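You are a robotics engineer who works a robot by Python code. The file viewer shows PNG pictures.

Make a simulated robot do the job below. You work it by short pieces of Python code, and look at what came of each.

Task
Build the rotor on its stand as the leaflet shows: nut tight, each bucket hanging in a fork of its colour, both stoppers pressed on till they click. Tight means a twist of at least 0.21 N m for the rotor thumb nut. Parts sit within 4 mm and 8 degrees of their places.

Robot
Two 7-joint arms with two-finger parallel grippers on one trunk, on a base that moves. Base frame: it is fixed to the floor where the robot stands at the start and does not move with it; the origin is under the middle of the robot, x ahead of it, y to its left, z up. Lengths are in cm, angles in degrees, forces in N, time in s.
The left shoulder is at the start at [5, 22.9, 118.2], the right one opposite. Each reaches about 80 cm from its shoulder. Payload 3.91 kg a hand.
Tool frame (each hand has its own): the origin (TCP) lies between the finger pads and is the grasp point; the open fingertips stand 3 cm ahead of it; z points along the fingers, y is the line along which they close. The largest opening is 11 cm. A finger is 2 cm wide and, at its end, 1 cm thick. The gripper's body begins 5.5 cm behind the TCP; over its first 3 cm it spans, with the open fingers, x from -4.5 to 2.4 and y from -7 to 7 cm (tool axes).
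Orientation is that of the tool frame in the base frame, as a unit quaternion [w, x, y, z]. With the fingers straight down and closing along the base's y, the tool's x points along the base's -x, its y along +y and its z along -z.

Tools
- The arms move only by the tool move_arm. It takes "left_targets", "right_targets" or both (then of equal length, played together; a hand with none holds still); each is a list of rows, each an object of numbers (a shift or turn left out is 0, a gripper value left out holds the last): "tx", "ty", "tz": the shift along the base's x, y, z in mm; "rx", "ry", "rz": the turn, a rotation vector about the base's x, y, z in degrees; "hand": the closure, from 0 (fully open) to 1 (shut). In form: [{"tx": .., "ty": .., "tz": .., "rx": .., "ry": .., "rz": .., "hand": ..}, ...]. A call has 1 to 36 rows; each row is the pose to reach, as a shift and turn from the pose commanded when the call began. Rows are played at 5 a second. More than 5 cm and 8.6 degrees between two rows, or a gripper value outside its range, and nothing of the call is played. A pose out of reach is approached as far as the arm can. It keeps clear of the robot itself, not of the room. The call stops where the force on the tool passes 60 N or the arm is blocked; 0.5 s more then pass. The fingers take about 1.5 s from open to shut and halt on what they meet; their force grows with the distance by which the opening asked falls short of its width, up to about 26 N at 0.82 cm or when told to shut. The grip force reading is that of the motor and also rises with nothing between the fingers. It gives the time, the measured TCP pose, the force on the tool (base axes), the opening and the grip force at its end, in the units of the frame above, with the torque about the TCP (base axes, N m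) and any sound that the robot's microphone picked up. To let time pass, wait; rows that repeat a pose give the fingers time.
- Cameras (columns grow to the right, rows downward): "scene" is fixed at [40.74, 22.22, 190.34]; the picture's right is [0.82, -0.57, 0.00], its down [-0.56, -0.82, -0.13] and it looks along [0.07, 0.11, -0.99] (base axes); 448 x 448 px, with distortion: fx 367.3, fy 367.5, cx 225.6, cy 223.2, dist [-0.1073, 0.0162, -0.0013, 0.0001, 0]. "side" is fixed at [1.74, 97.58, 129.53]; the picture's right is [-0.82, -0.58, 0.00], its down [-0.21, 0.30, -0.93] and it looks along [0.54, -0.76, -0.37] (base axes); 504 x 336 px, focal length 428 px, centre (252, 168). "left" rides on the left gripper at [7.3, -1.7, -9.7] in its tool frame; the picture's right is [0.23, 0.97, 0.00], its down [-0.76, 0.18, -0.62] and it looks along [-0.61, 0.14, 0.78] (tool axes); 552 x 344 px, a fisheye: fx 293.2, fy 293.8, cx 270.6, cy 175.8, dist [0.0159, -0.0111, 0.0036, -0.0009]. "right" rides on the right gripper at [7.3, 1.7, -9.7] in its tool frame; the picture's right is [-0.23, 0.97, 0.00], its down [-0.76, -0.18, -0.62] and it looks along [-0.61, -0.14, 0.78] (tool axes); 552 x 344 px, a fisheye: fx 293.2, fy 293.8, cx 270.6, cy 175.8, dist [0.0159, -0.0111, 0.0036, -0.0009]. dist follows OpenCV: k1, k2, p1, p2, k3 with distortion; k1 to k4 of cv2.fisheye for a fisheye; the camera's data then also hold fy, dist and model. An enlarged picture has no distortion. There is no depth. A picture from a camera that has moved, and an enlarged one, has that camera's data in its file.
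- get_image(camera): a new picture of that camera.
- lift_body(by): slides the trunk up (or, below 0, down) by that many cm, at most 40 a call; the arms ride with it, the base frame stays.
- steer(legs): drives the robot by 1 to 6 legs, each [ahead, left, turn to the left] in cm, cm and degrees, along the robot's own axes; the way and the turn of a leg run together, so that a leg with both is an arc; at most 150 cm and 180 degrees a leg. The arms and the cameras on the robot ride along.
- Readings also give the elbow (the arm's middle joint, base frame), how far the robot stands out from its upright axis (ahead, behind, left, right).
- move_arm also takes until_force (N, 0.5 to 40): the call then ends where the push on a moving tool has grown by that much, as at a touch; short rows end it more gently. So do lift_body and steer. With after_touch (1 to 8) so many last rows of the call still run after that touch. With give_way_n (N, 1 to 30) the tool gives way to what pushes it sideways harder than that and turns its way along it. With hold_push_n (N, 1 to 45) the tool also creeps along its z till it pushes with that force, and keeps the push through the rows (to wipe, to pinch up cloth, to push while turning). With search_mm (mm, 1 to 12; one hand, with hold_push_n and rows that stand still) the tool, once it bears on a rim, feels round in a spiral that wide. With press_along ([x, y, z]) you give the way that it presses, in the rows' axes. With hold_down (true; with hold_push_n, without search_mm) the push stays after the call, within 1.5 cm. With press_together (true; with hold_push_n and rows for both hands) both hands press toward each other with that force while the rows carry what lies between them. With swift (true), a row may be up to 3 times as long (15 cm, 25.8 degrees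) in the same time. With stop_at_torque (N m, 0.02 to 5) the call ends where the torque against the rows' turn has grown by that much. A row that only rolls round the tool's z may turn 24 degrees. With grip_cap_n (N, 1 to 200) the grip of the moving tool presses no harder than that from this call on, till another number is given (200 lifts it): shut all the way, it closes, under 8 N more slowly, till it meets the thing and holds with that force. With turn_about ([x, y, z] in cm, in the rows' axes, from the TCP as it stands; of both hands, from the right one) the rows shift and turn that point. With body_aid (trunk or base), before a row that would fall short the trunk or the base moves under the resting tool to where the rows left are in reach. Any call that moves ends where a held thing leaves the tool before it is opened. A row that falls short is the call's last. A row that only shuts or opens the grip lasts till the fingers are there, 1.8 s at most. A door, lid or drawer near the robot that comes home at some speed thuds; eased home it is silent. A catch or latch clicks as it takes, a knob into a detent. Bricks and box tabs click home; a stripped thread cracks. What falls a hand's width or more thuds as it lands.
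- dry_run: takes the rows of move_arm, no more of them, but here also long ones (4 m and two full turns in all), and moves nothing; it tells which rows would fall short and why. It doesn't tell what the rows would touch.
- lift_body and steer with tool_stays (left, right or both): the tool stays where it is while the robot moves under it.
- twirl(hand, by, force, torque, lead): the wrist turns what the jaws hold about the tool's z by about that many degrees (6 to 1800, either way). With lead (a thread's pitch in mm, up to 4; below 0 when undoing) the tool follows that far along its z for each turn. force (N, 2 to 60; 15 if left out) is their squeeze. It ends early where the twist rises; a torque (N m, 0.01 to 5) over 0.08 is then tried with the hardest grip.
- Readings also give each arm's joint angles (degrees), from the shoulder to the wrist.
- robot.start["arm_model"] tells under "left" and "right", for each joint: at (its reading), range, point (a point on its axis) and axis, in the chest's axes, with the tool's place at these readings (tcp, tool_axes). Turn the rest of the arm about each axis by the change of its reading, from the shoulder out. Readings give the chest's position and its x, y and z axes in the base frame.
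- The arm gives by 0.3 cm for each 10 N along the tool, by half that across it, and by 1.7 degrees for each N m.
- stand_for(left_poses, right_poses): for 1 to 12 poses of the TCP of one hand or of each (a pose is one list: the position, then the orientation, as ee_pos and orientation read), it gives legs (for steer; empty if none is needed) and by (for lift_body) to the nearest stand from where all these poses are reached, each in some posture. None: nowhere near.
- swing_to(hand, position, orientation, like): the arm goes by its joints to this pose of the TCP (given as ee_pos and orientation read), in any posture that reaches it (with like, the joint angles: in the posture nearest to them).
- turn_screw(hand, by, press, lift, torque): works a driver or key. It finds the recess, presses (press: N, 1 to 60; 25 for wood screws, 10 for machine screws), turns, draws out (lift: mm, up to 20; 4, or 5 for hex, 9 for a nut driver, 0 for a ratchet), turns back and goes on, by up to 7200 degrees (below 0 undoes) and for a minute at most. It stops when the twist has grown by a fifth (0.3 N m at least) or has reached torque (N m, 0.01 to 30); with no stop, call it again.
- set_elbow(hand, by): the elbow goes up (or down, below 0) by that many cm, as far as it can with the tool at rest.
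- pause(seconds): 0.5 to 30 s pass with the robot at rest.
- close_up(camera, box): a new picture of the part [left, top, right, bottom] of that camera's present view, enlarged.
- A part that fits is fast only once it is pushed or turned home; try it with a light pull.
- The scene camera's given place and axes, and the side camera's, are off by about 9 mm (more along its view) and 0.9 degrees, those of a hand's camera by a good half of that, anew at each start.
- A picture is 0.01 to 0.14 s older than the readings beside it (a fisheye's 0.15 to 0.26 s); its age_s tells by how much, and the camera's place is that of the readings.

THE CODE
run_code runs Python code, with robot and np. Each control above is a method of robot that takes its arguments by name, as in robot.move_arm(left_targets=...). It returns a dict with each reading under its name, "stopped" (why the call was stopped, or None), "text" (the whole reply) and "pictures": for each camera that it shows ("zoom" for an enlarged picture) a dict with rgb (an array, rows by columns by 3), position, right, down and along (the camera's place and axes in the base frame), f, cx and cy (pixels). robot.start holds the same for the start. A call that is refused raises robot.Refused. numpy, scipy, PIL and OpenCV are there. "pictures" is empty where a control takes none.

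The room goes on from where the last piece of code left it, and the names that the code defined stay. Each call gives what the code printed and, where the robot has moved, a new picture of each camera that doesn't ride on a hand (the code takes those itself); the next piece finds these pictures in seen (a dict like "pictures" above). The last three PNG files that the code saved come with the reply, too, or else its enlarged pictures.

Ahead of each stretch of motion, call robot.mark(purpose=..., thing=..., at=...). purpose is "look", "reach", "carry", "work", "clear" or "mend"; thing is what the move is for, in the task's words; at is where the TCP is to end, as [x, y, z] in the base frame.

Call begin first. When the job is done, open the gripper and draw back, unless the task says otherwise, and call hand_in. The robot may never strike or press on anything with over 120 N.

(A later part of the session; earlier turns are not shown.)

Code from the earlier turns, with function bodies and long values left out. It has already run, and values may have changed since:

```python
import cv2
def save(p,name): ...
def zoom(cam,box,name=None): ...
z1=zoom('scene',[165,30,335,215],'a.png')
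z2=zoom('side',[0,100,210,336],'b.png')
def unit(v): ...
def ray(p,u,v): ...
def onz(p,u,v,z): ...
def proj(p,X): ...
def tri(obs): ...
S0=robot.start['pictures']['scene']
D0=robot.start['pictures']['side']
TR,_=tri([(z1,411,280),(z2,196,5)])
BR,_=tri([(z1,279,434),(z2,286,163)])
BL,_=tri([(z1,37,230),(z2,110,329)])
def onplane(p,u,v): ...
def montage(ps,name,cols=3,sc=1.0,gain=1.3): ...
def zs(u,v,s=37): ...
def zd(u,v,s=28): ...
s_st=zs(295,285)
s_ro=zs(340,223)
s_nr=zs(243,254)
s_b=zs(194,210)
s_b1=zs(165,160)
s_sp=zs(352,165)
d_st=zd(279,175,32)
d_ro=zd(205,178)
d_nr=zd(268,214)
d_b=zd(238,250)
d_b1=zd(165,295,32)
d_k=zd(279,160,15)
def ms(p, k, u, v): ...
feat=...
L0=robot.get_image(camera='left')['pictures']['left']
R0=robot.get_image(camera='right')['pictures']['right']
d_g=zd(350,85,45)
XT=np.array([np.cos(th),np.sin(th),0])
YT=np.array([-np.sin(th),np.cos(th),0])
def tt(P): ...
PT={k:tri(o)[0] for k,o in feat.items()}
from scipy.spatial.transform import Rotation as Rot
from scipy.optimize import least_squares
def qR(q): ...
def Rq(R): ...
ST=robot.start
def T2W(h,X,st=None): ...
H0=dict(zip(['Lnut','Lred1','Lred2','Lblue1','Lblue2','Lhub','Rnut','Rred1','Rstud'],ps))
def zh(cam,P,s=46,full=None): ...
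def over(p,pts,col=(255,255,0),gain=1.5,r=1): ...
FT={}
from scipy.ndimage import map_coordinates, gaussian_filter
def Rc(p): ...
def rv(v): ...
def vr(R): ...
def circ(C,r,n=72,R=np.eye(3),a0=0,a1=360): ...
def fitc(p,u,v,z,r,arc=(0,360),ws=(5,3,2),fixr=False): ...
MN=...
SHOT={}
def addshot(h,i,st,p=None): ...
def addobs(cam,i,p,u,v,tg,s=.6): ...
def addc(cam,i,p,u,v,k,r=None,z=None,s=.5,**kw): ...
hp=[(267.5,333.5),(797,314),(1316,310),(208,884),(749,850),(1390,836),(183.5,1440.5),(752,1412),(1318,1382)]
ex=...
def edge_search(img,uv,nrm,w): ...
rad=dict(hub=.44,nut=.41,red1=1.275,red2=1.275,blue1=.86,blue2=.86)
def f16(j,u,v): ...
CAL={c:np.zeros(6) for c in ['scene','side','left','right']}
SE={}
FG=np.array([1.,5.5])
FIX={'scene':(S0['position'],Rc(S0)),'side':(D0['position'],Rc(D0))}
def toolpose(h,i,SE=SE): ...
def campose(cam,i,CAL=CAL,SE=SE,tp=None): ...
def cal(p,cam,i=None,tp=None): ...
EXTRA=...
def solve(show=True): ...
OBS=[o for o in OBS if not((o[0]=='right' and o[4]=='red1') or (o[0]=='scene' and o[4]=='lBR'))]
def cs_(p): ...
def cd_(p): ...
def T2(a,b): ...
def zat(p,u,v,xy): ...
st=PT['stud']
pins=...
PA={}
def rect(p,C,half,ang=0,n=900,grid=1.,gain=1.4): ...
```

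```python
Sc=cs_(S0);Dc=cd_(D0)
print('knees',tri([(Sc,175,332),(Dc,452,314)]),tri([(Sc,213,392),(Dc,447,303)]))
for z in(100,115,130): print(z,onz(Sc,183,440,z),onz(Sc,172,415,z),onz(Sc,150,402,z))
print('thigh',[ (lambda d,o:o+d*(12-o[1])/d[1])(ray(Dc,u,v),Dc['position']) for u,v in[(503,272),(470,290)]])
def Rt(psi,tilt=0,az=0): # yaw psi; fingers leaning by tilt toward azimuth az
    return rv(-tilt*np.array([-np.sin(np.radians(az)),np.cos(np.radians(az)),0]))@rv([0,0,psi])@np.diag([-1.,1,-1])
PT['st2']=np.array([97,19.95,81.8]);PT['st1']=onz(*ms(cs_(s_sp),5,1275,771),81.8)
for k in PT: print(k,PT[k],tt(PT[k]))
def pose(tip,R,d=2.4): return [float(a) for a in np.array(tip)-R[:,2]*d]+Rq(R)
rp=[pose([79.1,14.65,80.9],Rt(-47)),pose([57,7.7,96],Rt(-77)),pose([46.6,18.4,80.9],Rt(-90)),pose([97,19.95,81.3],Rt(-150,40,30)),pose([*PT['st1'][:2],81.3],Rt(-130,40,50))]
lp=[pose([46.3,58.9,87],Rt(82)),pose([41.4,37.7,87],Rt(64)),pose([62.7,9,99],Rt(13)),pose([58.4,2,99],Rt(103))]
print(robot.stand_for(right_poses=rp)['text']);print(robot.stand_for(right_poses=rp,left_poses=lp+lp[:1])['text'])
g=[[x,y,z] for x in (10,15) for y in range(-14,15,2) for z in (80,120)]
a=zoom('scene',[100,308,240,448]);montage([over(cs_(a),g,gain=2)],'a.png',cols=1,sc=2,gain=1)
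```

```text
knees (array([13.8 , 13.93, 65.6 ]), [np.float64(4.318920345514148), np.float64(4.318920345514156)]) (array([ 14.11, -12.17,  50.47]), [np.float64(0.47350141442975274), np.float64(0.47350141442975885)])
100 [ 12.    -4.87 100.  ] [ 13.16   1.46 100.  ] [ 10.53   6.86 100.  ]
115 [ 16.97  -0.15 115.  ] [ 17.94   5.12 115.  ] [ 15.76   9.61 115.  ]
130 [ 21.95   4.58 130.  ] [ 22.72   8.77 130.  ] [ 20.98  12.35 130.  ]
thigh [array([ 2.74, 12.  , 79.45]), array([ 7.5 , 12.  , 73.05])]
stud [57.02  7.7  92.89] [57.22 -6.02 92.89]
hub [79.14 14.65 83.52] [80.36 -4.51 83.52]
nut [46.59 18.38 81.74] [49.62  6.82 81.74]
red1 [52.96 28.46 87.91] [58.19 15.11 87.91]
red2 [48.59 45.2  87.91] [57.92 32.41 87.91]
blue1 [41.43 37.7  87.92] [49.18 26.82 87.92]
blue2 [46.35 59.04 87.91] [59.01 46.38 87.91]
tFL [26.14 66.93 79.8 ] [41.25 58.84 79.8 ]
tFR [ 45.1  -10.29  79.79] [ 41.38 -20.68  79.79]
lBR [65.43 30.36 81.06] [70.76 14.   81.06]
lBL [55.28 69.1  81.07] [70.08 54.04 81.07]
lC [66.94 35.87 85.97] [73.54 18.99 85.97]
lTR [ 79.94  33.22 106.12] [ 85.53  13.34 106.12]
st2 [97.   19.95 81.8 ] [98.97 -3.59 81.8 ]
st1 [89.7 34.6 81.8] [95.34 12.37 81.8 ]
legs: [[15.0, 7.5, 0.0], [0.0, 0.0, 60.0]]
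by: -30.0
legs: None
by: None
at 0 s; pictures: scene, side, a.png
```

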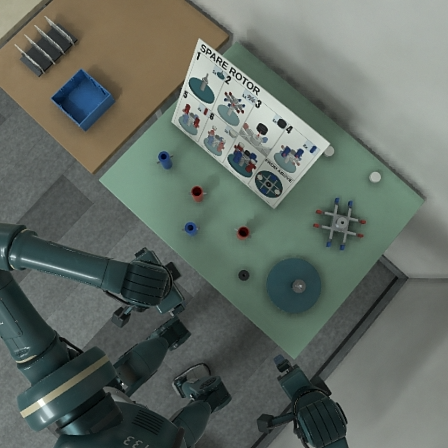

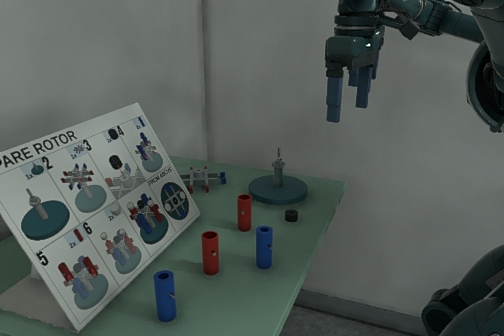

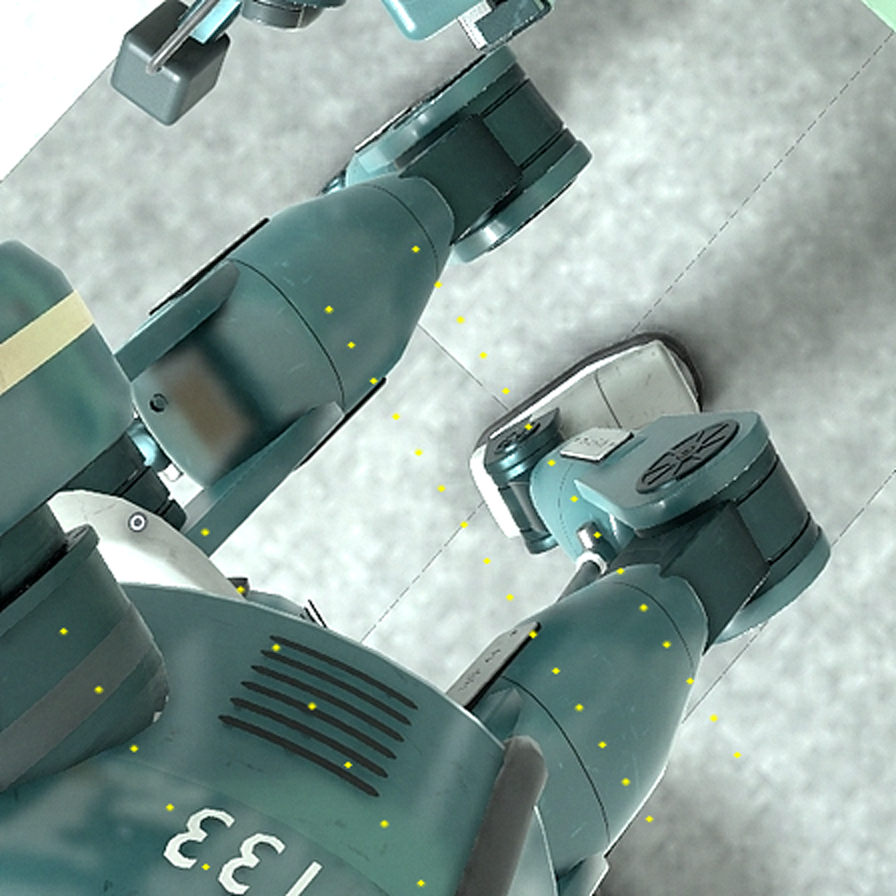

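```python
AM=robot.start['arm_model']
def fk(h,q):
    m=AM[h];R=np.eye(3);t=np.zeros(3);pts=[]
    for a,p,ax,qq in zip(m['at'],m['point'],m['axis'],q):
        p=np.array(p);pts.append(R@p+t);Rj=rv(unit(ax)*(qq-a));t=t+R@(p-Rj@p);R=R@Rj
    return R@np.array(m['tcp'])+t,R@np.array(m['tool_axes']).T,pts
def ik(h,P,R,q0,base):
    Rb=rv([0,0,base[3]]);Pl=Rb.T@(np.array(P)-base[:3]);Rl=Rb.T@R;lo,hi=np.array(AM[h]['range']).T
    def f(q):
        p,r,_=fk(h,q);return np.r_[p-Pl,vr(r@Rl.T)*.3,(q-q0)*.002,.05*((q-(lo+hi)/2)/((hi-lo)/2))**6]
    s=least_squares(f,np.clip(q0,lo+1,hi-1),bounds=(lo,hi));p=fk(h,s.x)[2]
    return s.x,np.linalg.norm(s.fun[:6]),Rb@p[3]+base[:3],Rb@p[5]+base[:3]
def chain(h,poses,base):
    q=np.array(AM[h]['at']);p,r,_=fk(h,q);Rb=rv([0,0,base[3]]);P0=Rb@p+base[:3];R0_=Rb@r
    for ps_ in poses:
        P=np.array(ps_[:3]);R=qR(ps_[3:]);d=vr(R@R0_.T)
        for a in np.linspace(.2,1,5): q,e,el,wr=ik(h,P0+a*(P-P0),rv(a*d)@R0_,q,base)
        P0,R0_=P,R;print(h,tt(P).round(),q.round(),round(e,2),'elbow',tt(el).round(),'wrist',tt(wr).round())
b=np.r_[(26*XT+17*YT)[:2],118.2,15.7];print(b)
chain('right',rp+[pose([55.7,13.3,93],Rt(-105,40,75)),pose([58.4,2,93],Rt(-105,40,75))],b)
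chain('left',lp,b)
```

```text
[ 21.23  22.67 118.2   15.7 ]
right [80. -5. 83.] [ 75.  37. -95.  74. -98.  73. -78.] 0.0 elbow [ 57. -22. 111.] wrist [ 80.  -4. 102.]
right [57. -6. 98.] [ 87.  70. -89. 138. -92.  90. -19.] 0.0 elbow [ 45. -34. 118.] wrist [ 57.  -6. 117.]
right [50.  7. 83.] [  63.   38. -104.  135. -127.   85.   27.] 0.0 elbow [ 55. -22. 106.] wrist [ 50.   7. 102.]
right [97. -4. 83.] [  66.   26.  -81.   46. -112.   34.   10.] 0.0 elbow [ 59. -17. 107.] wrist [86. -7. 98.]
right [94. 11. 83.] [  66.   16.  -82.   49. -108.   35.   -1.] 0.0 elbow [ 60. -11. 106.] wrist [84.  4. 98.]
right [57. -2. 95.] [  62.   89.  -87.  144. -106.   36.   -5.] 0.58 elbow [ 35. -37. 117.] wrist [ 51. -13. 109.]
right [ 56. -13.  95.] [ 66. 108. -91. 134. -68.  37. -53.] 0.0 elbow [ 26. -36. 121.] wrist [ 51. -24. 109.]
left [59. 46. 89.] [-52. 129.  21. 127. -92.  46. -51.] 0.0 elbow [ 46.  64. 129.] wrist [ 59.  46. 108.]
left [49. 27. 89.] [ -66.  147.   44.  144. -105.   46.  -24.] 4.49 elbow [ 55.  57. 128.] wrist [ 50.  33. 110.]
left [ 63.  -6. 101.] [-66. 147.  71. 126. -82.  32. -91.] 25.17 elbow [ 55.  56. 129.] wrist [ 59.  27. 121.]
left [ 57. -12. 101.] [-66. 147.  73. 131. -83.  28.   5.] 29.61 elbow [ 55.  56. 129.] wrist [ 56.  27. 121.]
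at 0 s; pictures: none, as the robot has not moved
```

```python
robot.mark(purpose='reach',thing='rotor',at=[62,26,112.6])
ST=robot.steer(legs=[[23.4,17.2,15.2]]);print(ST['text'])
L1=robot.get_image(camera='left')['pictures']['left'];R1=robot.get_image(camera='right')['pictures']['right']
addshot('left',1,ST,L1);addshot('right',1,ST,R1)
montage([L1,R1],'a.png',cols=2,sc=1.6)
```

```text
time_s: 2.5
left_ee_pos: [42.76, 55.55, 113.04]
left_orientation: [-0.001, -0.138, 0.99, 0.0]
left_force: [-0.9, 0.5, 0.9]
left_torque: [0.02, 0.01, 0.01]
left_grip_width: 10.99
left_finger_force: 0.1
left_joint angles: [-11.6, 118.6, 32.1, 129.3, -56.9, 85.7, -131.0]
left_elbow: [16.91, 70.64, 133.35]
right_ee_pos: [62.04, 26.64, 112.53]
right_orientation: [0.0, -0.138, 0.99, 0.0]
right_force: [-0.5, -0.1, 0.4]
right_torque: [-0.02, 0.01, 0.03]
right_grip_width: 11.0
right_finger_force: 0.0
right_joint angles: [100.3, 22.8, -78.0, 99.1, -77.8, 104.0, -101.2]
right_elbow: [62.44, -2.53, 123.47]
trunk travel left (down, up): [-40.2, 10.1]
robot x, y, heading: [20.88, 20.26, 15.7]
stands out: [45.8, 29.5, 56.9, 39.2]
chest position: [20.95, 20.16, 118.19]
chest axes: [[0.9618, 0.2739, 0.0002], [-0.2739, 0.9618, -0.0001], [-0.0002, 0.0, 1.0]]
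left 1 cam-tcp [-0.02  0.05  0.02] [-0.07  0.02 -0.02]
right 1 cam-tcp [-0.04  0.01 -0.08] [ 0.09 -0.03 -0.05]
at 3 s; pictures: scene, side, a.png
```

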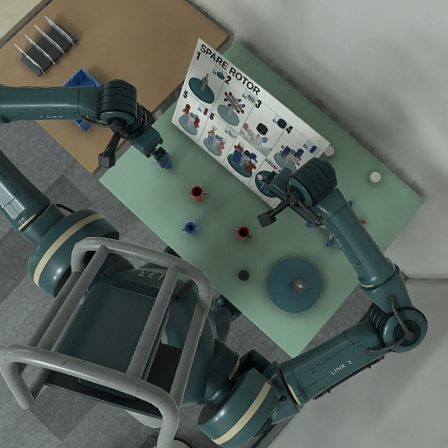

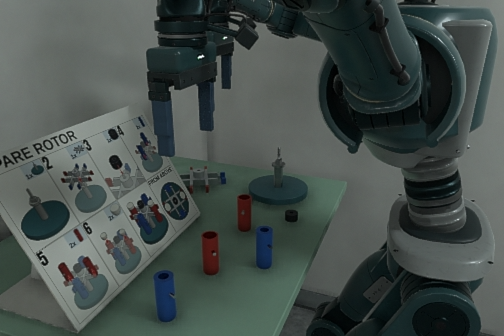

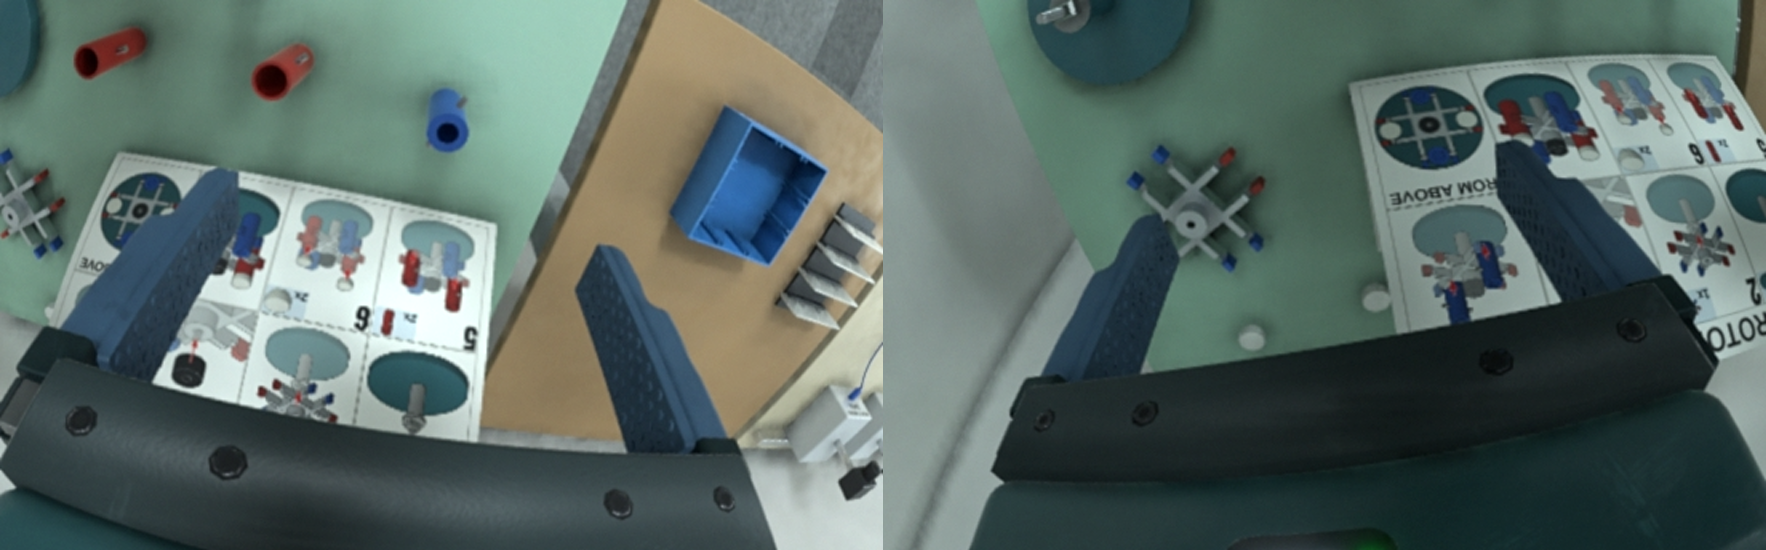

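```python
rad.update(hub=1.59,st2=1.6,st1=1.6)
def look(h,i,full,P,s=46): return cal(zh(h,P,s,cal(full,h,i)),h,i)
def auto(h,i,full,k,add=True,ws=(7,4,2),s=.5,**kw):
    p=look(h,i,full,PT[k]);u,v=proj(p,PT[k])[0];c,x,e=fitc(p,u,v,PT[k][2],rad[k],ws=ws,**kw)
    print(h,k,'d',x[:2]-PT[k][:2],'r',round(x[2],3),'e',round(e,2))
    if add and e<.3: addobs(h,i,p,*c,k,s)
    return over(p,circ([x[0],x[1],PT[k][2]],x[2],16),gain=1.1)
ims=[auto('left',1,L1,k) for k in('red1','red2','blue2')]+[auto('right',1,R1,'hub'),auto('right',1,R1,'st2',False),auto('right',1,R1,'st1',False)]
e1=[look('right',1,R1,PT['stud']),look('right',1,R1,PT['lC']),look('left',1,L1,PT['lC'])]
montage(ims+[over(p,[PT['stud'],PT['lC'],PT['lBR']],gain=1.1) for p in e1],'a.png')
```

```text
left red1 d [0.02 0.06] r 1.429 e 0.48
left red2 d [0.02 0.03] r 1.394 e 0.55
left blue2 d [-0.05  0.24] r 0.865 e 0.08
right hub d [0.09 0.07] r 1.595 e 0.13
right st2 d [0.1  0.07] r 1.635 e 0.17
right st1 d [0.09 0.13] r 1.631 e 0.17
at 3 s; pictures: a.png
```

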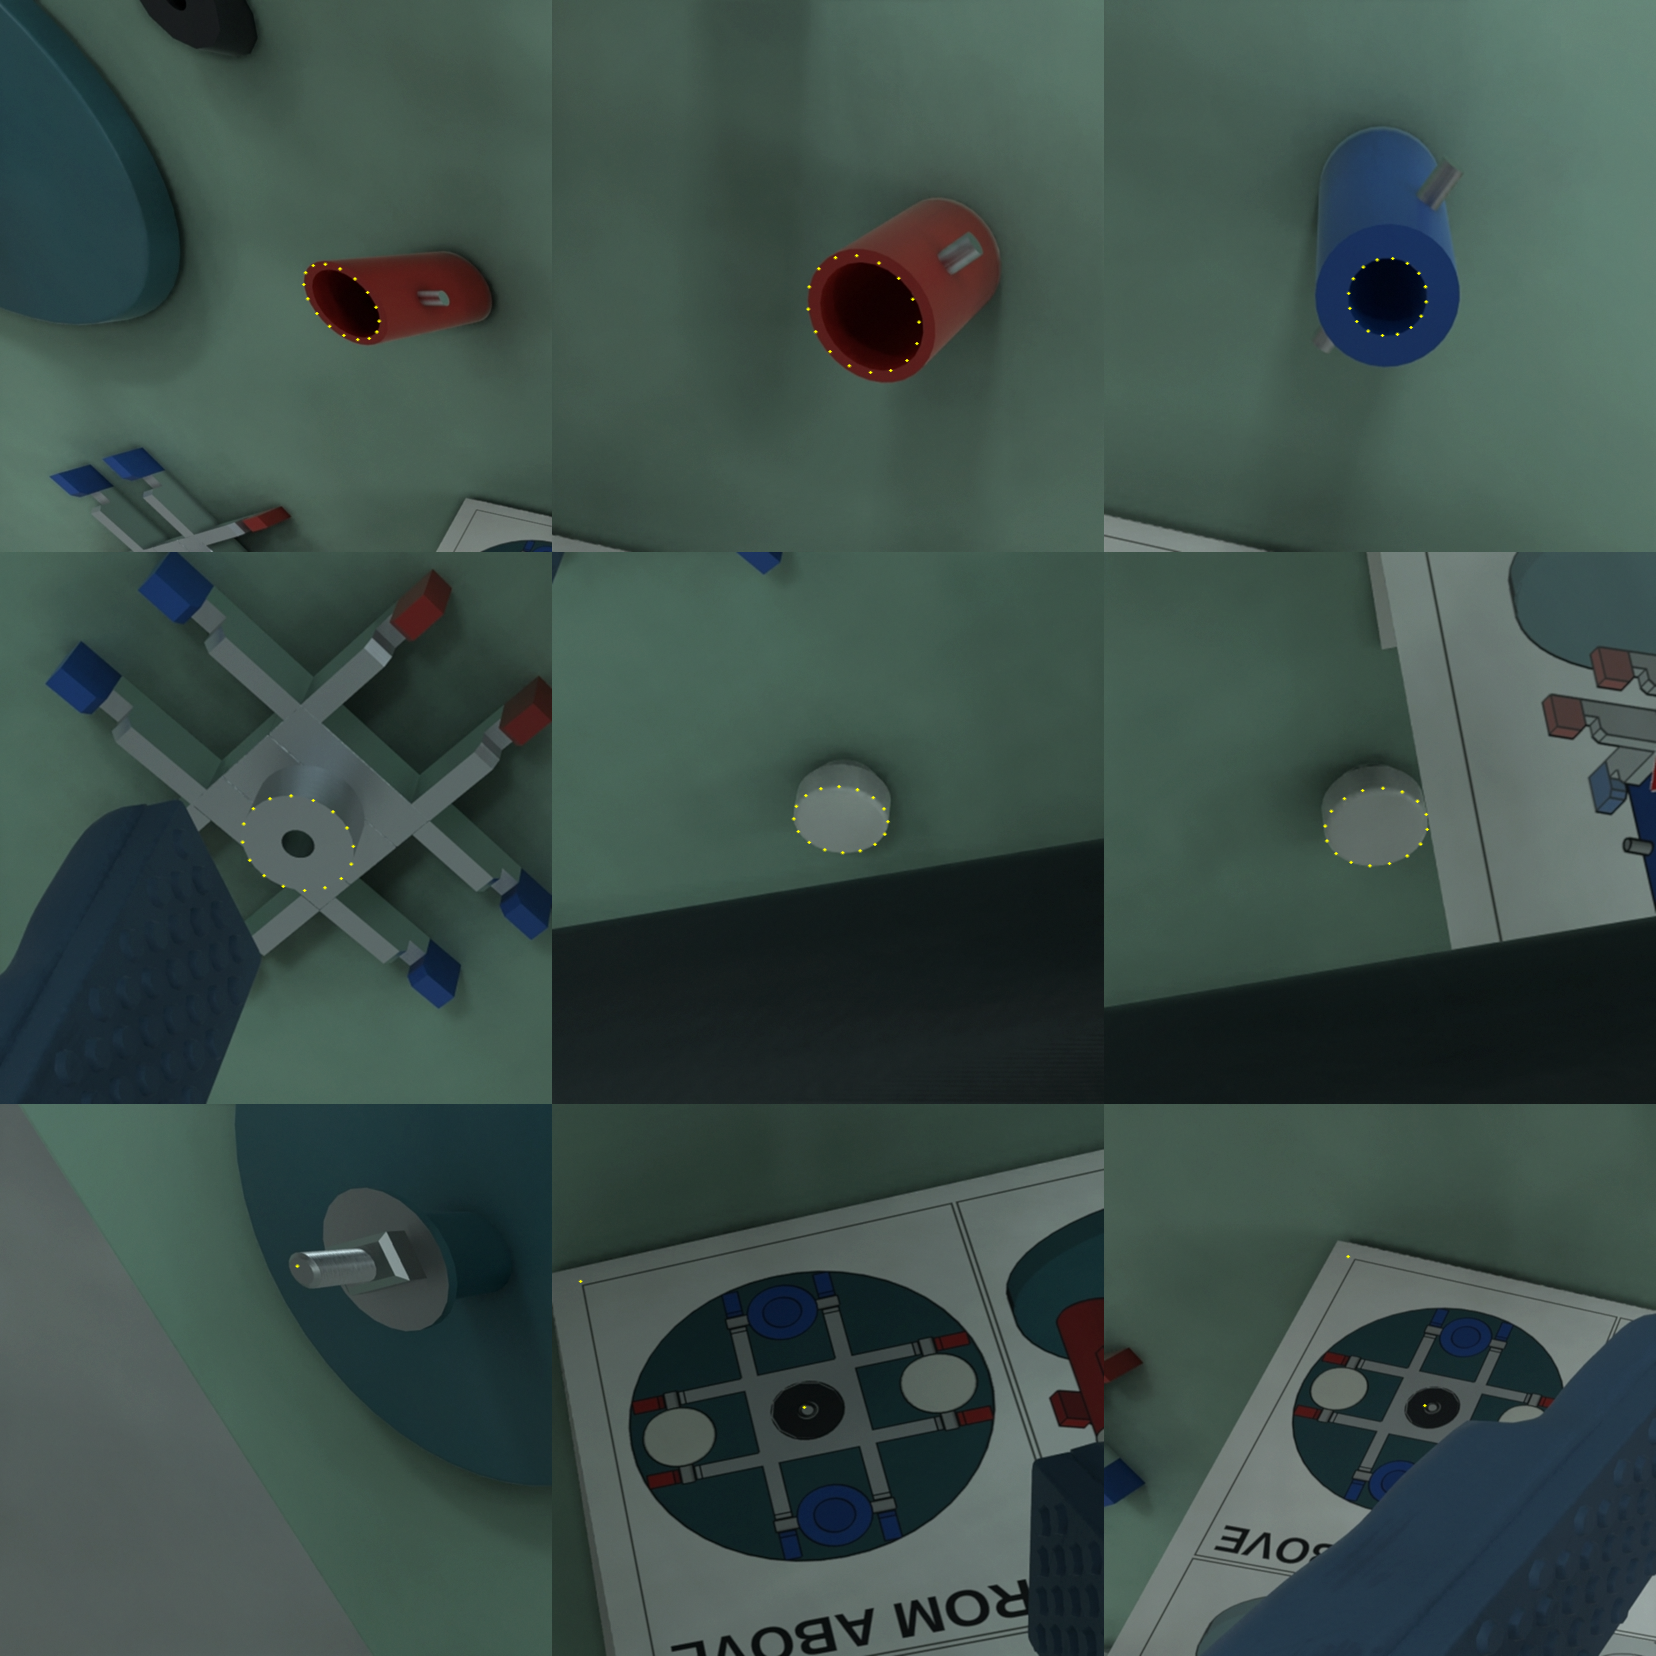

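```python
def man(h,i,p,u,v,k,ws=(3,2,1.5),s=.5,**kw):
    c,x,e=fitc(p,u,v,PT[k][2],rad[k],ws=ws,**kw);print(h,k,'d',x[:2]-PT[k][:2],'r',round(x[2],3),'e',round(e,2));addobs(h,i,p,*c,k,s)
man('left',1,look('left',1,L1,PT['red1']),346,303,'red1');man('left',1,look('left',1,L1,PT['red2']),871.5-552,316,'red2')
addobs('right',1,e1[0],301,1270-1104,'stud',1.5)
addobs('right',1,e1[1],807.5-552,1410-1104,'lC',.8);addobs('right',1,e1[1],583-552,1285-1104,'lBR',.8)
addobs('left',1,e1[2],1432-1104,1407-1104,'lC',.8);addobs('left',1,e1[2],1354.5-1104,1259-1104,'lBR',.8)
PT['collar']=np.r_[PT['stud'][:2],88.35];rad['collar']=1.79
man('right',1,e1[0],386,1258-1104,'collar');man('scene',0,*ms(cs_(s_st),0,320,297),'collar')
addobs('side',0,*ms(d_k,5,1633,710),'collar',1.5)
p=cal(H0['Rstud'],'right',0);man('right',0,p,*proj(p,PT['collar'])[0],'collar',arc=(-170,20),fixr=True,s=.8)
for k,(u,v) in dict(st2=(1635,965),st1=(1275,771)).items():
    auto('right',1,R1,k,s=1);man('scene',0,*ms(cs_(s_sp),5,u,v),k,s=1)
EXTRA.append(lambda X:list((X['stud'][:2]-X['collar'][:2])/.01)+[(X['st1'][2]-X['st2'][2])/.02])
solve()
def pathrows(P0,R0,wps,step=3.0,astep=7.5,h0=None,blend=.45):
    # wps: list of (pos,R[,closure]); rounded corners, eased ends
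    Ps=[np.array(P0,float)]+[np.array(w[0],float) for w in wps];Rs=[R0]+[w[1] for w in wps]
    Hs=[h0]
    for w in wps: Hs.append(w[2] if len(w)>2 else Hs[-1])
    dv=[vr(b@a.T) for a,b in zip(Rs,Rs[1:])]
    L=np.array([max(np.linalg.norm(b-a)/step,np.linalg.norm(d)/astep,1e-3) for a,b,d in zip(Ps,Ps[1:],dv)]);S=np.r_[0,np.cumsum(L)]
    bw=[0]+[blend*min(a,b) for a,b in zip(L,L[1:])]+[0]
    def ramp(x,w): return max(x,0) if abs(x)>=w else (x+w)**2/(4*w)
    n=int(np.ceil(S[-1]+1.6));w=np.ones(n);w[0]=.5;w[-1]=.3
    if n>2:w[-2]=.7
    rows=[]
    for s in np.cumsum(w)/w.sum()*S[-1]:
        P=Ps[0].copy();R=R0;H=h0
        for j in range(len(L)):
            a=(ramp(s-S[j],bw[j])-ramp(s-S[j+1],bw[j+1]))/L[j];P=P+a*(Ps[j+1]-Ps[j]);R=rv(a*dv[j])@R
            if h0 is not None: H+=a*(Hs[j+1]-Hs[j])
        d=(P-Ps[0])*10;r=vr(R@R0.T);row=dict(zip(['tx','ty','tz','rx','ry','rz'],map(float,np.r_[d,r])))
        if h0 is not None and any(x!=h0 for x in Hs): row['hand']=float(np.clip(H,0,1))
        rows.append(row)
    return rows
CUR={h:toolpose(h,1) for h in('left','right')};HC={'left':0.,'right':0.};SID=1
def cl(w): return 1-w/11
def brief(st,hs):
    print('t',st['time_s'],'stopped',st['stopped'])
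    for h in hs: print(h,st[h+'_ee_pos'],'rot',vr(qR(st[h+'_orientation'])@CUR[h][1].T),'F',st[h+'_force'],'T',st[h+'_torque'],'w',st[h+'_grip_width'],st[h+'_finger_force'],'q',st[h+'_joint angles'],'el',st[h+'_elbow'])
    for l in st['text'].split('\n'):
        if not l.startswith(('left_','right_','time_s','trunk travel','stands out','chest axes','robot x')): print(l)
def go(dry=False,step=3.0,astep=7.5,left=None,right=None,**kw):
    global ST
    W={h:w for h,w in dict(left=left,right=right).items() if w}
    rows={h:pathrows(*CUR[h],w,step,astep,HC[h]) for h,w in W.items()};n=max(map(len,rows.values()))
    a={h+'_targets':r+[r[-1]]*(n-len(r)) for h,r in rows.items()}
    if dry: print(n,'rows',robot.dry_run(**a)['text']);return
    ST=robot.move_arm(**a,**kw)
    for h,w in W.items():
        CUR[h]=(np.array(w[-1][0],float),w[-1][1]);HC[h]=rows[h][-1].get('hand',HC[h])
    brief(ST,W)
    if ST['stopped']:
        for h in W: CUR[h]=(np.array(ST[h+'_ee_pos']),qR(ST[h+'_orientation']))
def snap(*hs):
    global SID
    SID+=1;out=[]
    for h in hs:
        p=robot.get_image(camera=h)['pictures'][h];addshot(h,SID,ST,p);out.append(p)
        print('  shot-cur',SHOT[h,SID][0]-CUR[h][0],vr(SHOT[h,SID][1]@CUR[h][1].T))
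    return out if len(out)>1 else out[0]
hub=PT['hub']
w1=[([73,15.5,104],Rt(-30),cl(8)),([*hub[:2],88.5],Rt(-47.1),cl(7))]
go(dry=True,right=w1)
```

```text
left red1 d [-0.02  0.23] r 1.276 e 0.07
left red2 d [-0.03  0.23] r 1.282 e 0.09
right collar d [0.11 0.04] r 1.797 e 0.13
scene collar d [ 0.05 -0.03] r 1.793 e 0.09
right collar d [0.08 0.01] r 1.79 e 0.12
right st2 d [0.1  0.07] r 1.635 e 0.16
scene st2 d [ 0. -0.] r 1.624 e 0.1
right st1 d [0.09 0.13] r 1.633 e 0.19
scene st1 d [-0.01  0.05] r 1.621 e 0.12
cost 28.89175361028598 116 fg [0.97 5.55]
scene [ 0.12 -1.02  1.39 -0.05  0.79 -0.43] [0.26 0.24 0.16 0.14 0.15 0.08]
side [-0.19  0.26  0.56 -0.39 -0.08 -0.17] [0.13 0.09 0.18 0.06 0.09 0.08]
left [ 0.47 -0.49  0.65  0.64 -0.13  0.08] [0.03 0.03 0.05 0.12 0.1  0.07]
right [-0.45  0.55 -0.23  0.2   0.24  0.21] [0.03 0.04 0.06 0.13 0.11 0.07]
('left', 0) [-0.05  0.04  0.01 -0.05 -0.03  0.05]
('right', 0) [ 0.03  0.    0.01 -0.   -0.04 -0.05]
('left', 1) [ 0.02 -0.05 -0.   -0.01 -0.01 -0.02]
('right', 1) [-0.01  0.   -0.02 -0.   -0.    0.02]
blue1 [41.43 37.82 87.86] [0.06 0.05 0.08]
blue2 [46.34 59.23 87.85] [0.08 0.09 0.08]
collar [57.12  7.73 88.31] [0.08 0.06 0.09]
hub [79.26 14.73 83.45] [0.12 0.08 0.11]
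lBL [55.3  69.33 80.99] [0.1  0.11 0.1 ]
lBR [65.51 30.48 80.98] [0.09 0.06 0.1 ]
lC [67.01 36.01 85.9 ] [0.09 0.07 0.1 ]
lTR [ 80.06  33.35 106.11] [0.21 0.16 0.27]
nut [46.62 18.44 81.67] [0.07 0.05 0.09]
red1 [52.99 28.56 87.86] [0.07 0.05 0.08]
red2 [48.6  45.35 87.86] [0.07 0.06 0.08]
st1 [89.84 34.8  81.69] [0.17 0.1  0.2 ]
st2 [97.17 20.05 81.69] [0.2 0.1 0.2]
stud [57.11  7.73 92.83] [0.08 0.06 0.08]
tFL [26.06 67.14 79.72] [0.13 0.16 0.17]
tFR [ 45.13 -10.3   79.72] [0.11 0.11 0.16]
big left 0 ('edge', 'left', 0, 1, 1) [-3.15  0.  ]
big right 0 ('edge', 'right', 0, 1, 1) [-3.49  0.  ]
14 rows every row is in reach
at 3 s; pictures: scene, side, 092_zoom.png, 093_zoom.png, 094_zoom.png
```

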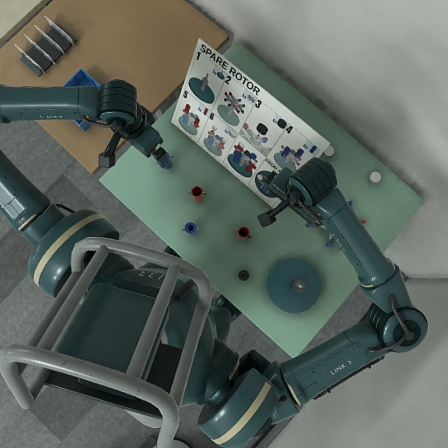

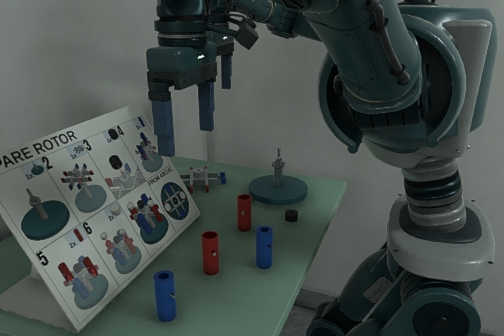

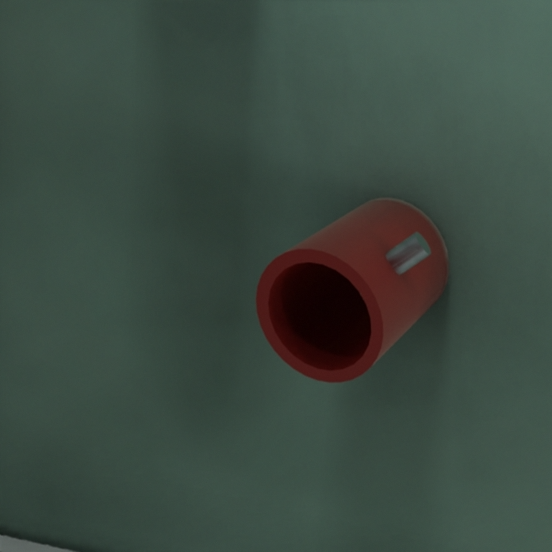

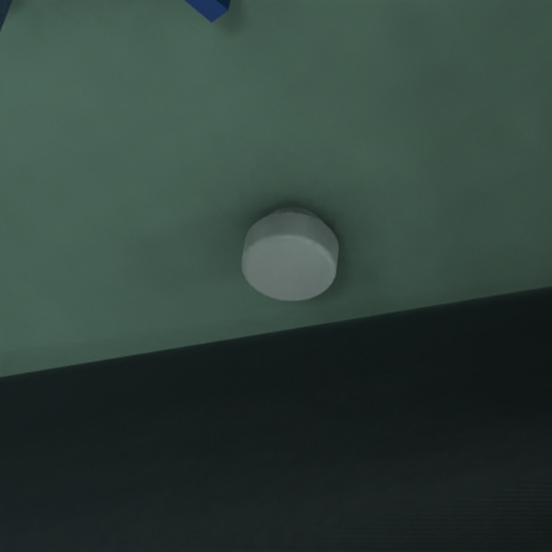

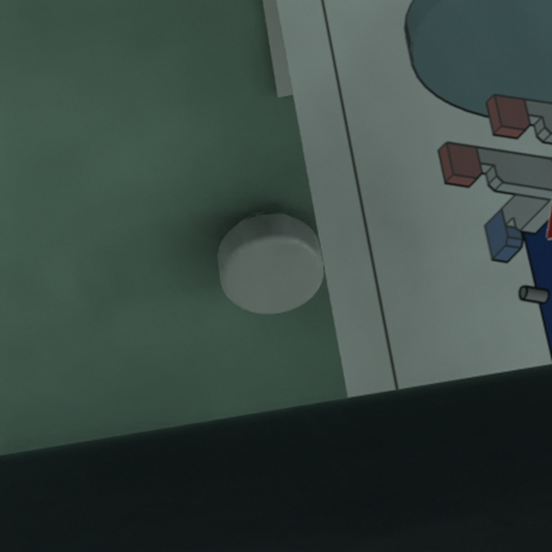

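```python
robot.mark(purpose='reach',thing='rotor',at=[float(hub[0]),float(hub[1]),83.2])
go(right=w1)
R2=snap('right')
def rotor_pts(C,ang,R=None): # C: hub top centre
    R=rv([0,0,ang]) if R is None else R;o=[]
    for k in range(4):
        for y in(-2.47,-1.75,1.75,2.47):
            for x in(2.6,3.4,4.2,5.0): o.append(rv([0,0,90*k])@[x,y,-1.8])
    return np.array(C)+np.array(o)@R.T
rad['hub']=.45
a=auto('right',SID,R2,'hub',ws=(12,5,2),s=1)
p=look('right',SID,R2,hub-[0,0,2],130)
montage([a,over(p,rotor_pts(hub,-47.1),gain=1.1)],'a.png',cols=2,sc=1.6)
```

```text
t 5.9 stopped None
right [79.43, 14.68, 88.47] rot [-0.06  0.15  0.07] F [1.0, -0.3, 0.3] T [-0.01, 0.02, -0.02] w 6.91 0.1 q [81.6, 34.7, -95.9, 74.9, -93.9, 78.1, -76.3] el [61.84, -8.84, 113.92]
right joints allow a turn about the tool's z of: [250.0, -90.0]
chest position: [20.92, 20.14, 118.02]
right 2 cam-tcp [-0.19  0.05 -0.2 ] [ 0.   -0.15  0.05]
  shot-cur [ 0.08 -0.02 -0.13] [-0.06  0.07  0.09]
right hub d [ 0.07 -0.12] r 0.472 e 0.08
at 6 s; pictures: scene, side, a.png
```

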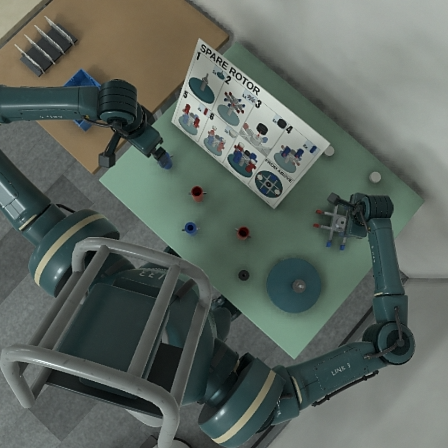

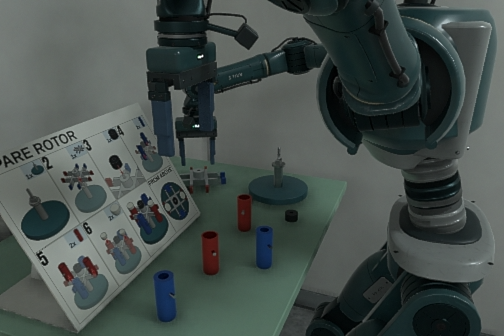

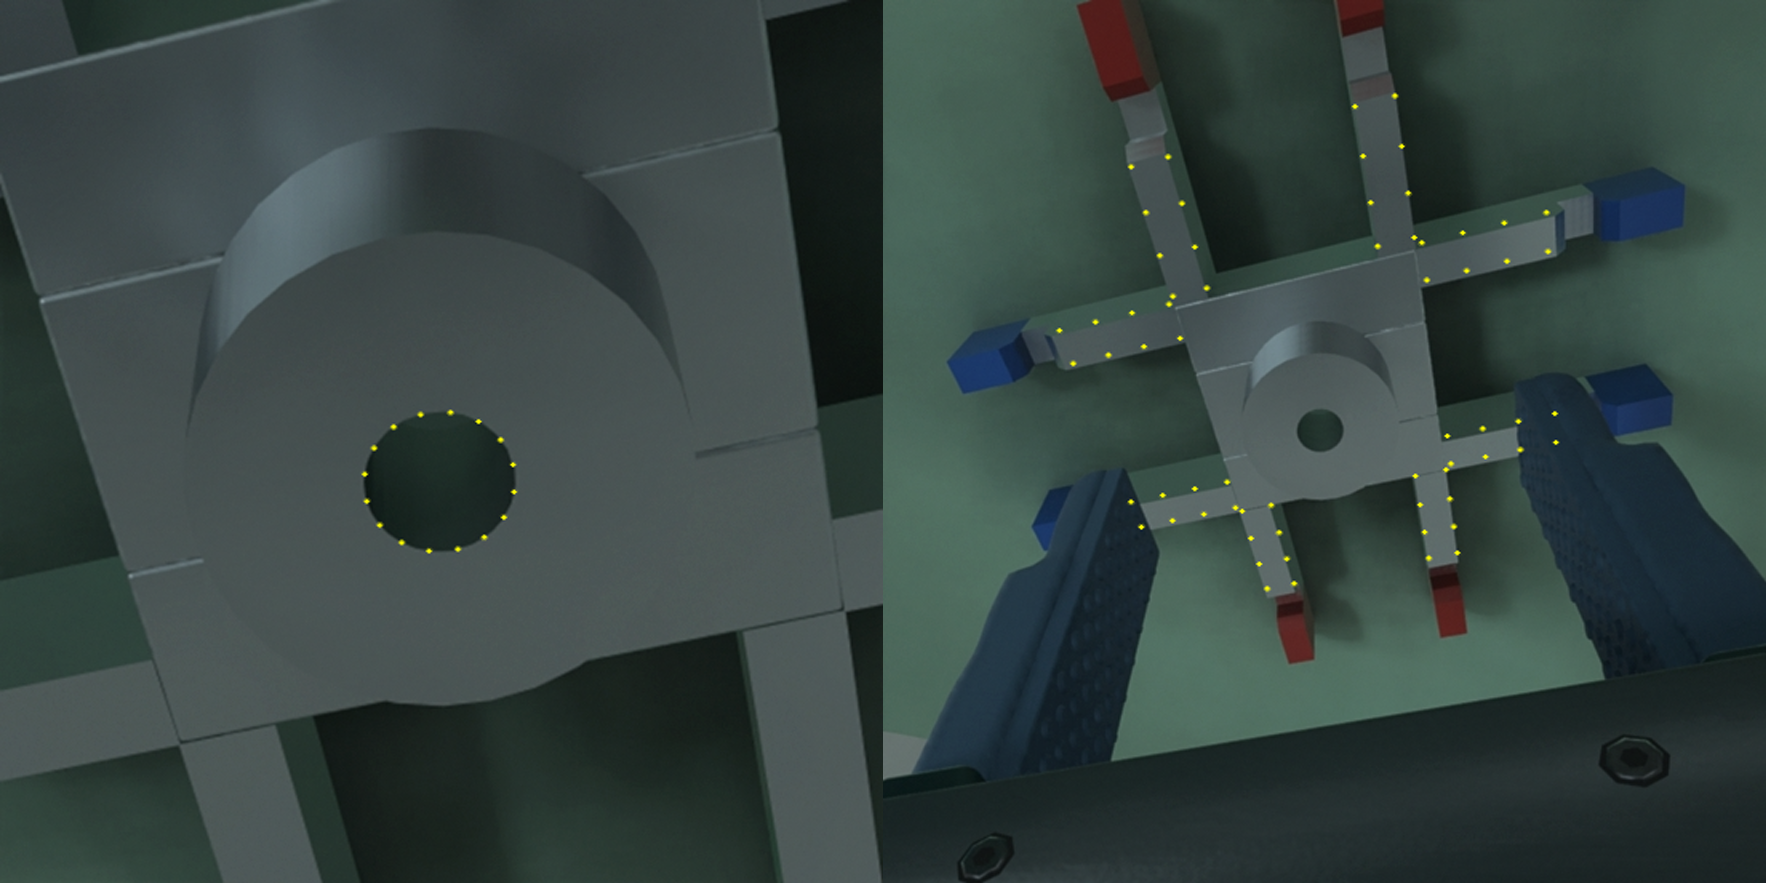

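```python
def fitmodel(views,model,x0,free,ws=(8,4,2),prior=None,gmin=6):
    # model(x)->(points,tangents); views: calibrated zoom pictures
    x=np.array(x0,float);imgs=[gaussian_filter(p['rgb'].astype(float),(.6,.6,0)) for p in views]
    for w in ws:
        X,Tn=model(x);D=[]
        for p,img in zip(views,imgs):
            uv=proj(p,X);t=proj(p,X+.01*Tn)-uv;t/=np.linalg.norm(t,axis=1)[:,None];nr=np.c_[t[:,1],-t[:,0]]
            e,g,ok=edge_search(img,uv,nr,w);D.append((p,e,nr,ok&(g>gmin)))
        def f(y):
            z=x.copy();z[free]=y;X=model(z)[0]
            return np.concatenate([((proj(p,X)-e)*nr).sum(1)[ok] for p,e,nr,ok in D]+([prior(z)] if prior else []))
        s=least_squares(f,x[free],loss='cauchy',f_scale=max(.35,w/5));x[free]=s.x
    return x,round(float(np.median(abs(s.fun))),2),len(s.fun)
def rotor_model(x): # plate top centre xyz, yaw, rx, ry, a, b, hub height, hole r
    R=rv([x[4],x[5],0])@rv([0,0,x[3]]);o=[];t=[]
    for k in range(4):
        Rk=rv([0,0,90*k])
        for y in(-x[7],-x[6],x[6],x[7]):
            for u in np.linspace(2.7,5,8): o.append(Rk@[u,y,0]);t.append(Rk[:,0])
        for y in np.linspace(-1.5,1.5,8): o.append(Rk@[x[7],y,0]);t.append(Rk[:,1])
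    o+=list(circ([0,0,x[8]],x[9],24));t+=list(circ([0,0,0],1,24,a0=90,a1=450))
    return x[:3]+np.array(o)@R.T,np.array(t)@R.T
np.set_printoptions(precision=3)
x0=np.r_[hub[:2],hub[2]-1.8,-47.1,0,0,1.75,2.47,1.8,.46]
xs,*r=fitmodel([cs_(s_ro),cd_(d_ro),cal(H0['Lhub'],'left',0)],rotor_model,x0,[0,1,2,3,6,7,8,9],ws=(3,2,1.5));print(xs,r)
x1=xs.copy();x1[:2]+=[.07,-.12]
xr,*r=fitmodel([p],rotor_model,x1,[0,1,2,3,8,9]);print(xr,r)
xr2,*r=fitmodel([p],rotor_model,xr,[0,1,2,3,4,5,6,8,9],ws=(2,2));print(xr2,r)
print('tool',toolpose('right',SID)[0])
montage([over(p,rotor_model(xr)[0],gain=1.1,r=.7)],'a.png',cols=1,sc=1.6)
```

```text
[ 79.254  14.733  81.648 -47.082   0.      0.      1.75    2.504   1.802   0.46 ] [0.14, 513]
[ 79.32   14.612  81.621 -47.219   0.      0.      1.75    2.504   1.806   0.468] [0.09, 176]
[ 79.319  14.613  81.624 -47.22    0.057   0.053   1.751   2.504   1.801   0.468] [0.08, 176]
tool [79.334 14.706 88.368]
at 6 s; pictures: a.png
```

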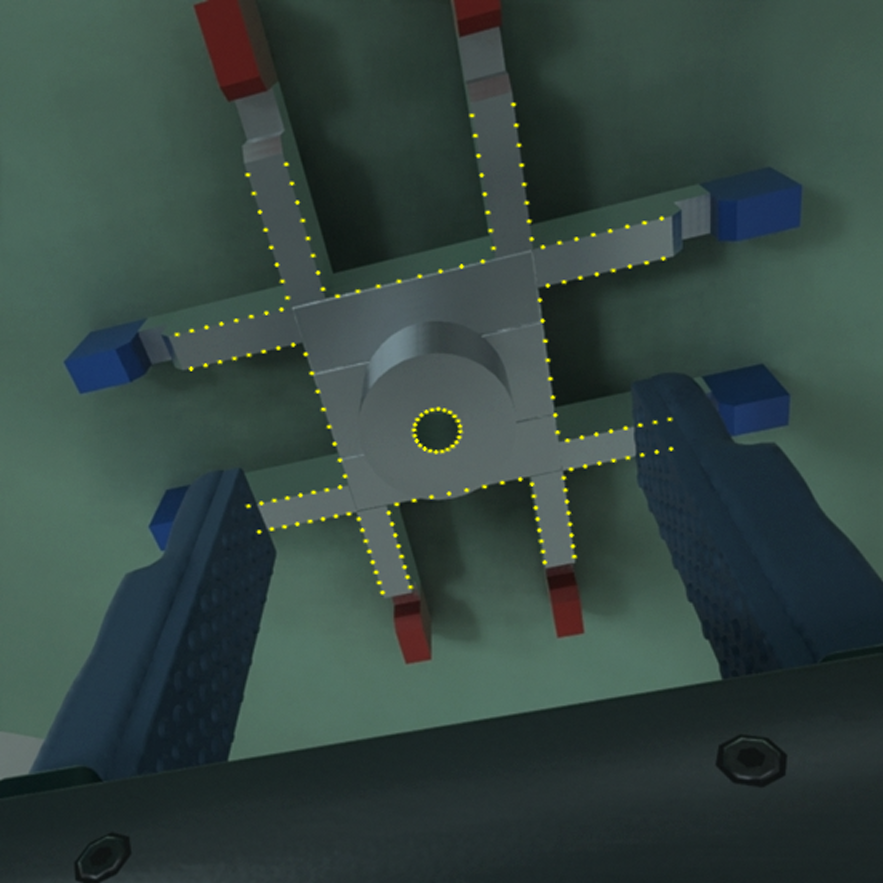

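```python
P,R=CUR['right']
def grip(h,c,**kw):
    global ST
    ST=robot.move_arm(**{h+'_targets':[{'hand':float(c)}]},**kw);HC[h]=c;brief(ST,[h])
go(right=[(P+[-.01,-.08,-5.22],Rt(-47.2))],step=2.2)
grip('right',1.)
R3=snap('right')
def inhand(h,full,X,s): # zoom, calibrated in the tool frame (z flipped up: frame of Rt(0) at the origin)
    tp=(np.zeros(3),Rt(0));return cal(zh(h,X,s,cal(full,h,tp=tp)),h,tp=tp)
p=inhand('right',R3,[0,0,-1.5],171)
xh=xr.copy();xh[:4]=[0,0,-1.5,0]
xh,*r=fitmodel([p],rotor_model,xh,[0,1,2,3,4,5]);print(xh,r)
montage([over(p,rotor_model(xh)[0],gain=1.1,r=.7)],'a.png',cols=1,sc=1.3)
```

```text
t 7.2 stopped None
right [79.51, 14.63, 83.32] rot [-0.164  0.197  0.171] F [-0.5, -0.3, -1.1] T [0.0, 0.03, -0.01] w 6.91 0.0 q [76.5, 32.5, -97.1, 70.1, -96.0, 72.9, -78.0] el [61.5, -7.75, 111.3]
right joints allow a turn about the tool's z of: [250.0, -90.0]
chest position: [20.92, 20.15, 118.02]
t 8.3 stopped None
right [79.49, 14.63, 83.33] rot [-0.105  0.046  0.02 ] F [0.8, 1.0, 0.8] T [-0.22, 0.14, 0.03] w 4.98 25.7 q [76.5, 32.5, -97.1, 70.2, -96.1, 72.9, -77.6] el [61.5, -7.75, 111.3]
right joints allow a turn about the tool's z of: [250.0, -90.0]
chest position: [20.92, 20.15, 118.02]
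right 3 cam-tcp [-0.042  0.039 -0.202] [ 0.119 -0.041 -0.055]
  shot-cur [ 0.221 -0.002 -0.051] [-0.046  0.025 -0.007]
[-0.074 -0.025 -1.6    0.126  0.061  0.148  1.75   2.504  1.806  0.468] [0.1, 151]
at 8 s; pictures: scene, side, a.png
```

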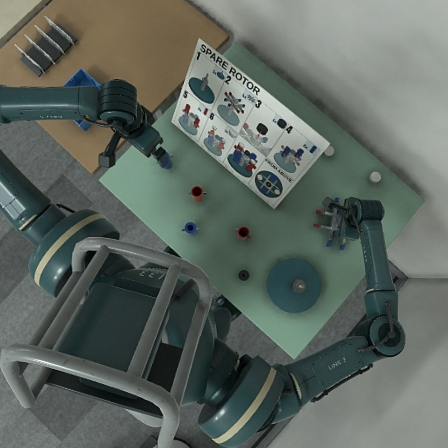

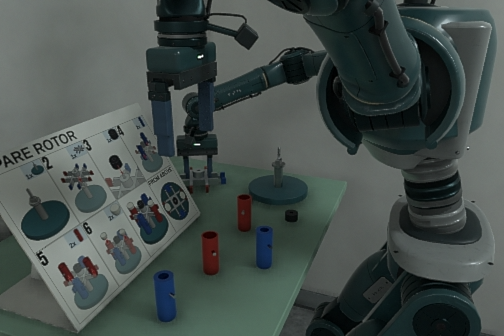

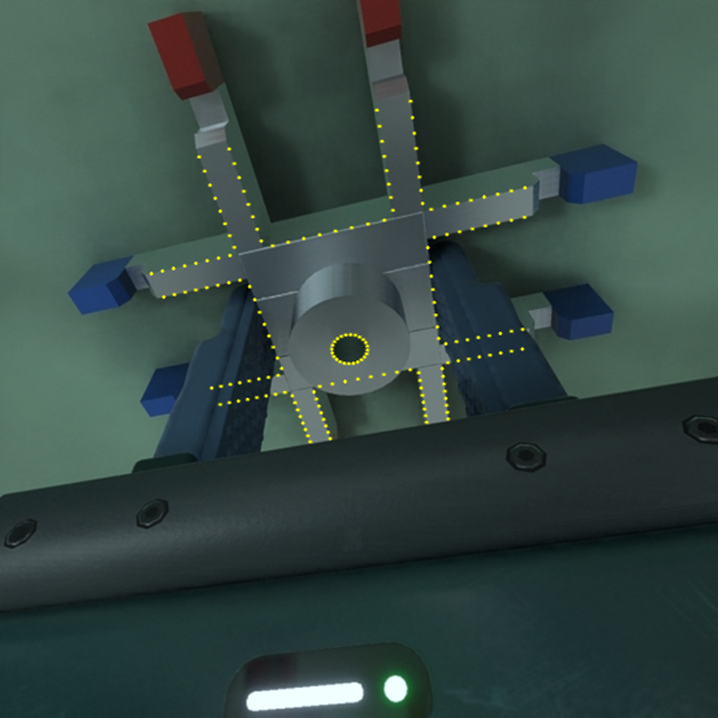

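```python
st=PT['stud'];P,R=CUR['right']
tgt=np.r_[st[:2],99.8]-rv([0,0,-76.7])@[xh[0],xh[1],0]
robot.mark(purpose='carry',thing='rotor',at=[float(tgt[0]),float(tgt[1]),91.7])
go(right=[(P+[0,0,6],R),([73,12.7,100.5],Rt(-60)),(tgt,Rt(-76.8))])
R4=snap('right')
p=inhand('right',R4,[0,0,-1.5],171)
xh,*r=fitmodel([p],rotor_model,xh,[0,1,2,3,4,5]);print(xh,r)
pc=look('right',SID,R4,PT['collar'],50);pb=look('right',SID,R4,PT['collar']-[0,0,6],110)
def zside(P,s=28): u,v=proj(cd_(D0),P)[0];return cd_(zd(float(u),float(v),s))
def zscene(P,s=37): u,v=proj(cs_(S0),P)[0];return cs_(zs(float(u),float(v),s))
pd=zside(st+[0,0,1.5],32)
montage([over(pc,circ(PT['collar'],1.79,24),gain=1.1),over(pb,circ([*st[:2],81.65],8,48),gain=1.1),over(pd,[st,st+[0,0,3.5]])],'a.png',cols=2,sc=1.5)
```

```text
t 11.6 stopped None
right [57.24, 7.75, 99.85] rot [-0.18   0.142  0.196] F [0.1, -0.3, -2.8] T [0.01, 0.01, 0.0] w 4.98 26.1 q [91.2, 63.8, -89.8, 135.9, -88.7, 90.7, -15.4] el [54.12, -22.18, 118.64]
right joints allow a turn about the tool's z of: [180.0, -150.0]
chest position: [20.89, 20.28, 118.22]
right 4 cam-tcp [-0.064 -0.17  -0.053] [-0.027 -0.165  0.038]
  shot-cur [0.053 0.005 0.024] [-0.193  0.06   0.215]
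[-0.072 -0.027 -1.615  0.093  0.06   0.256  1.75   2.504  1.806  0.468] [0.13, 150]
at 12 s; pictures: scene, side, a.png
```

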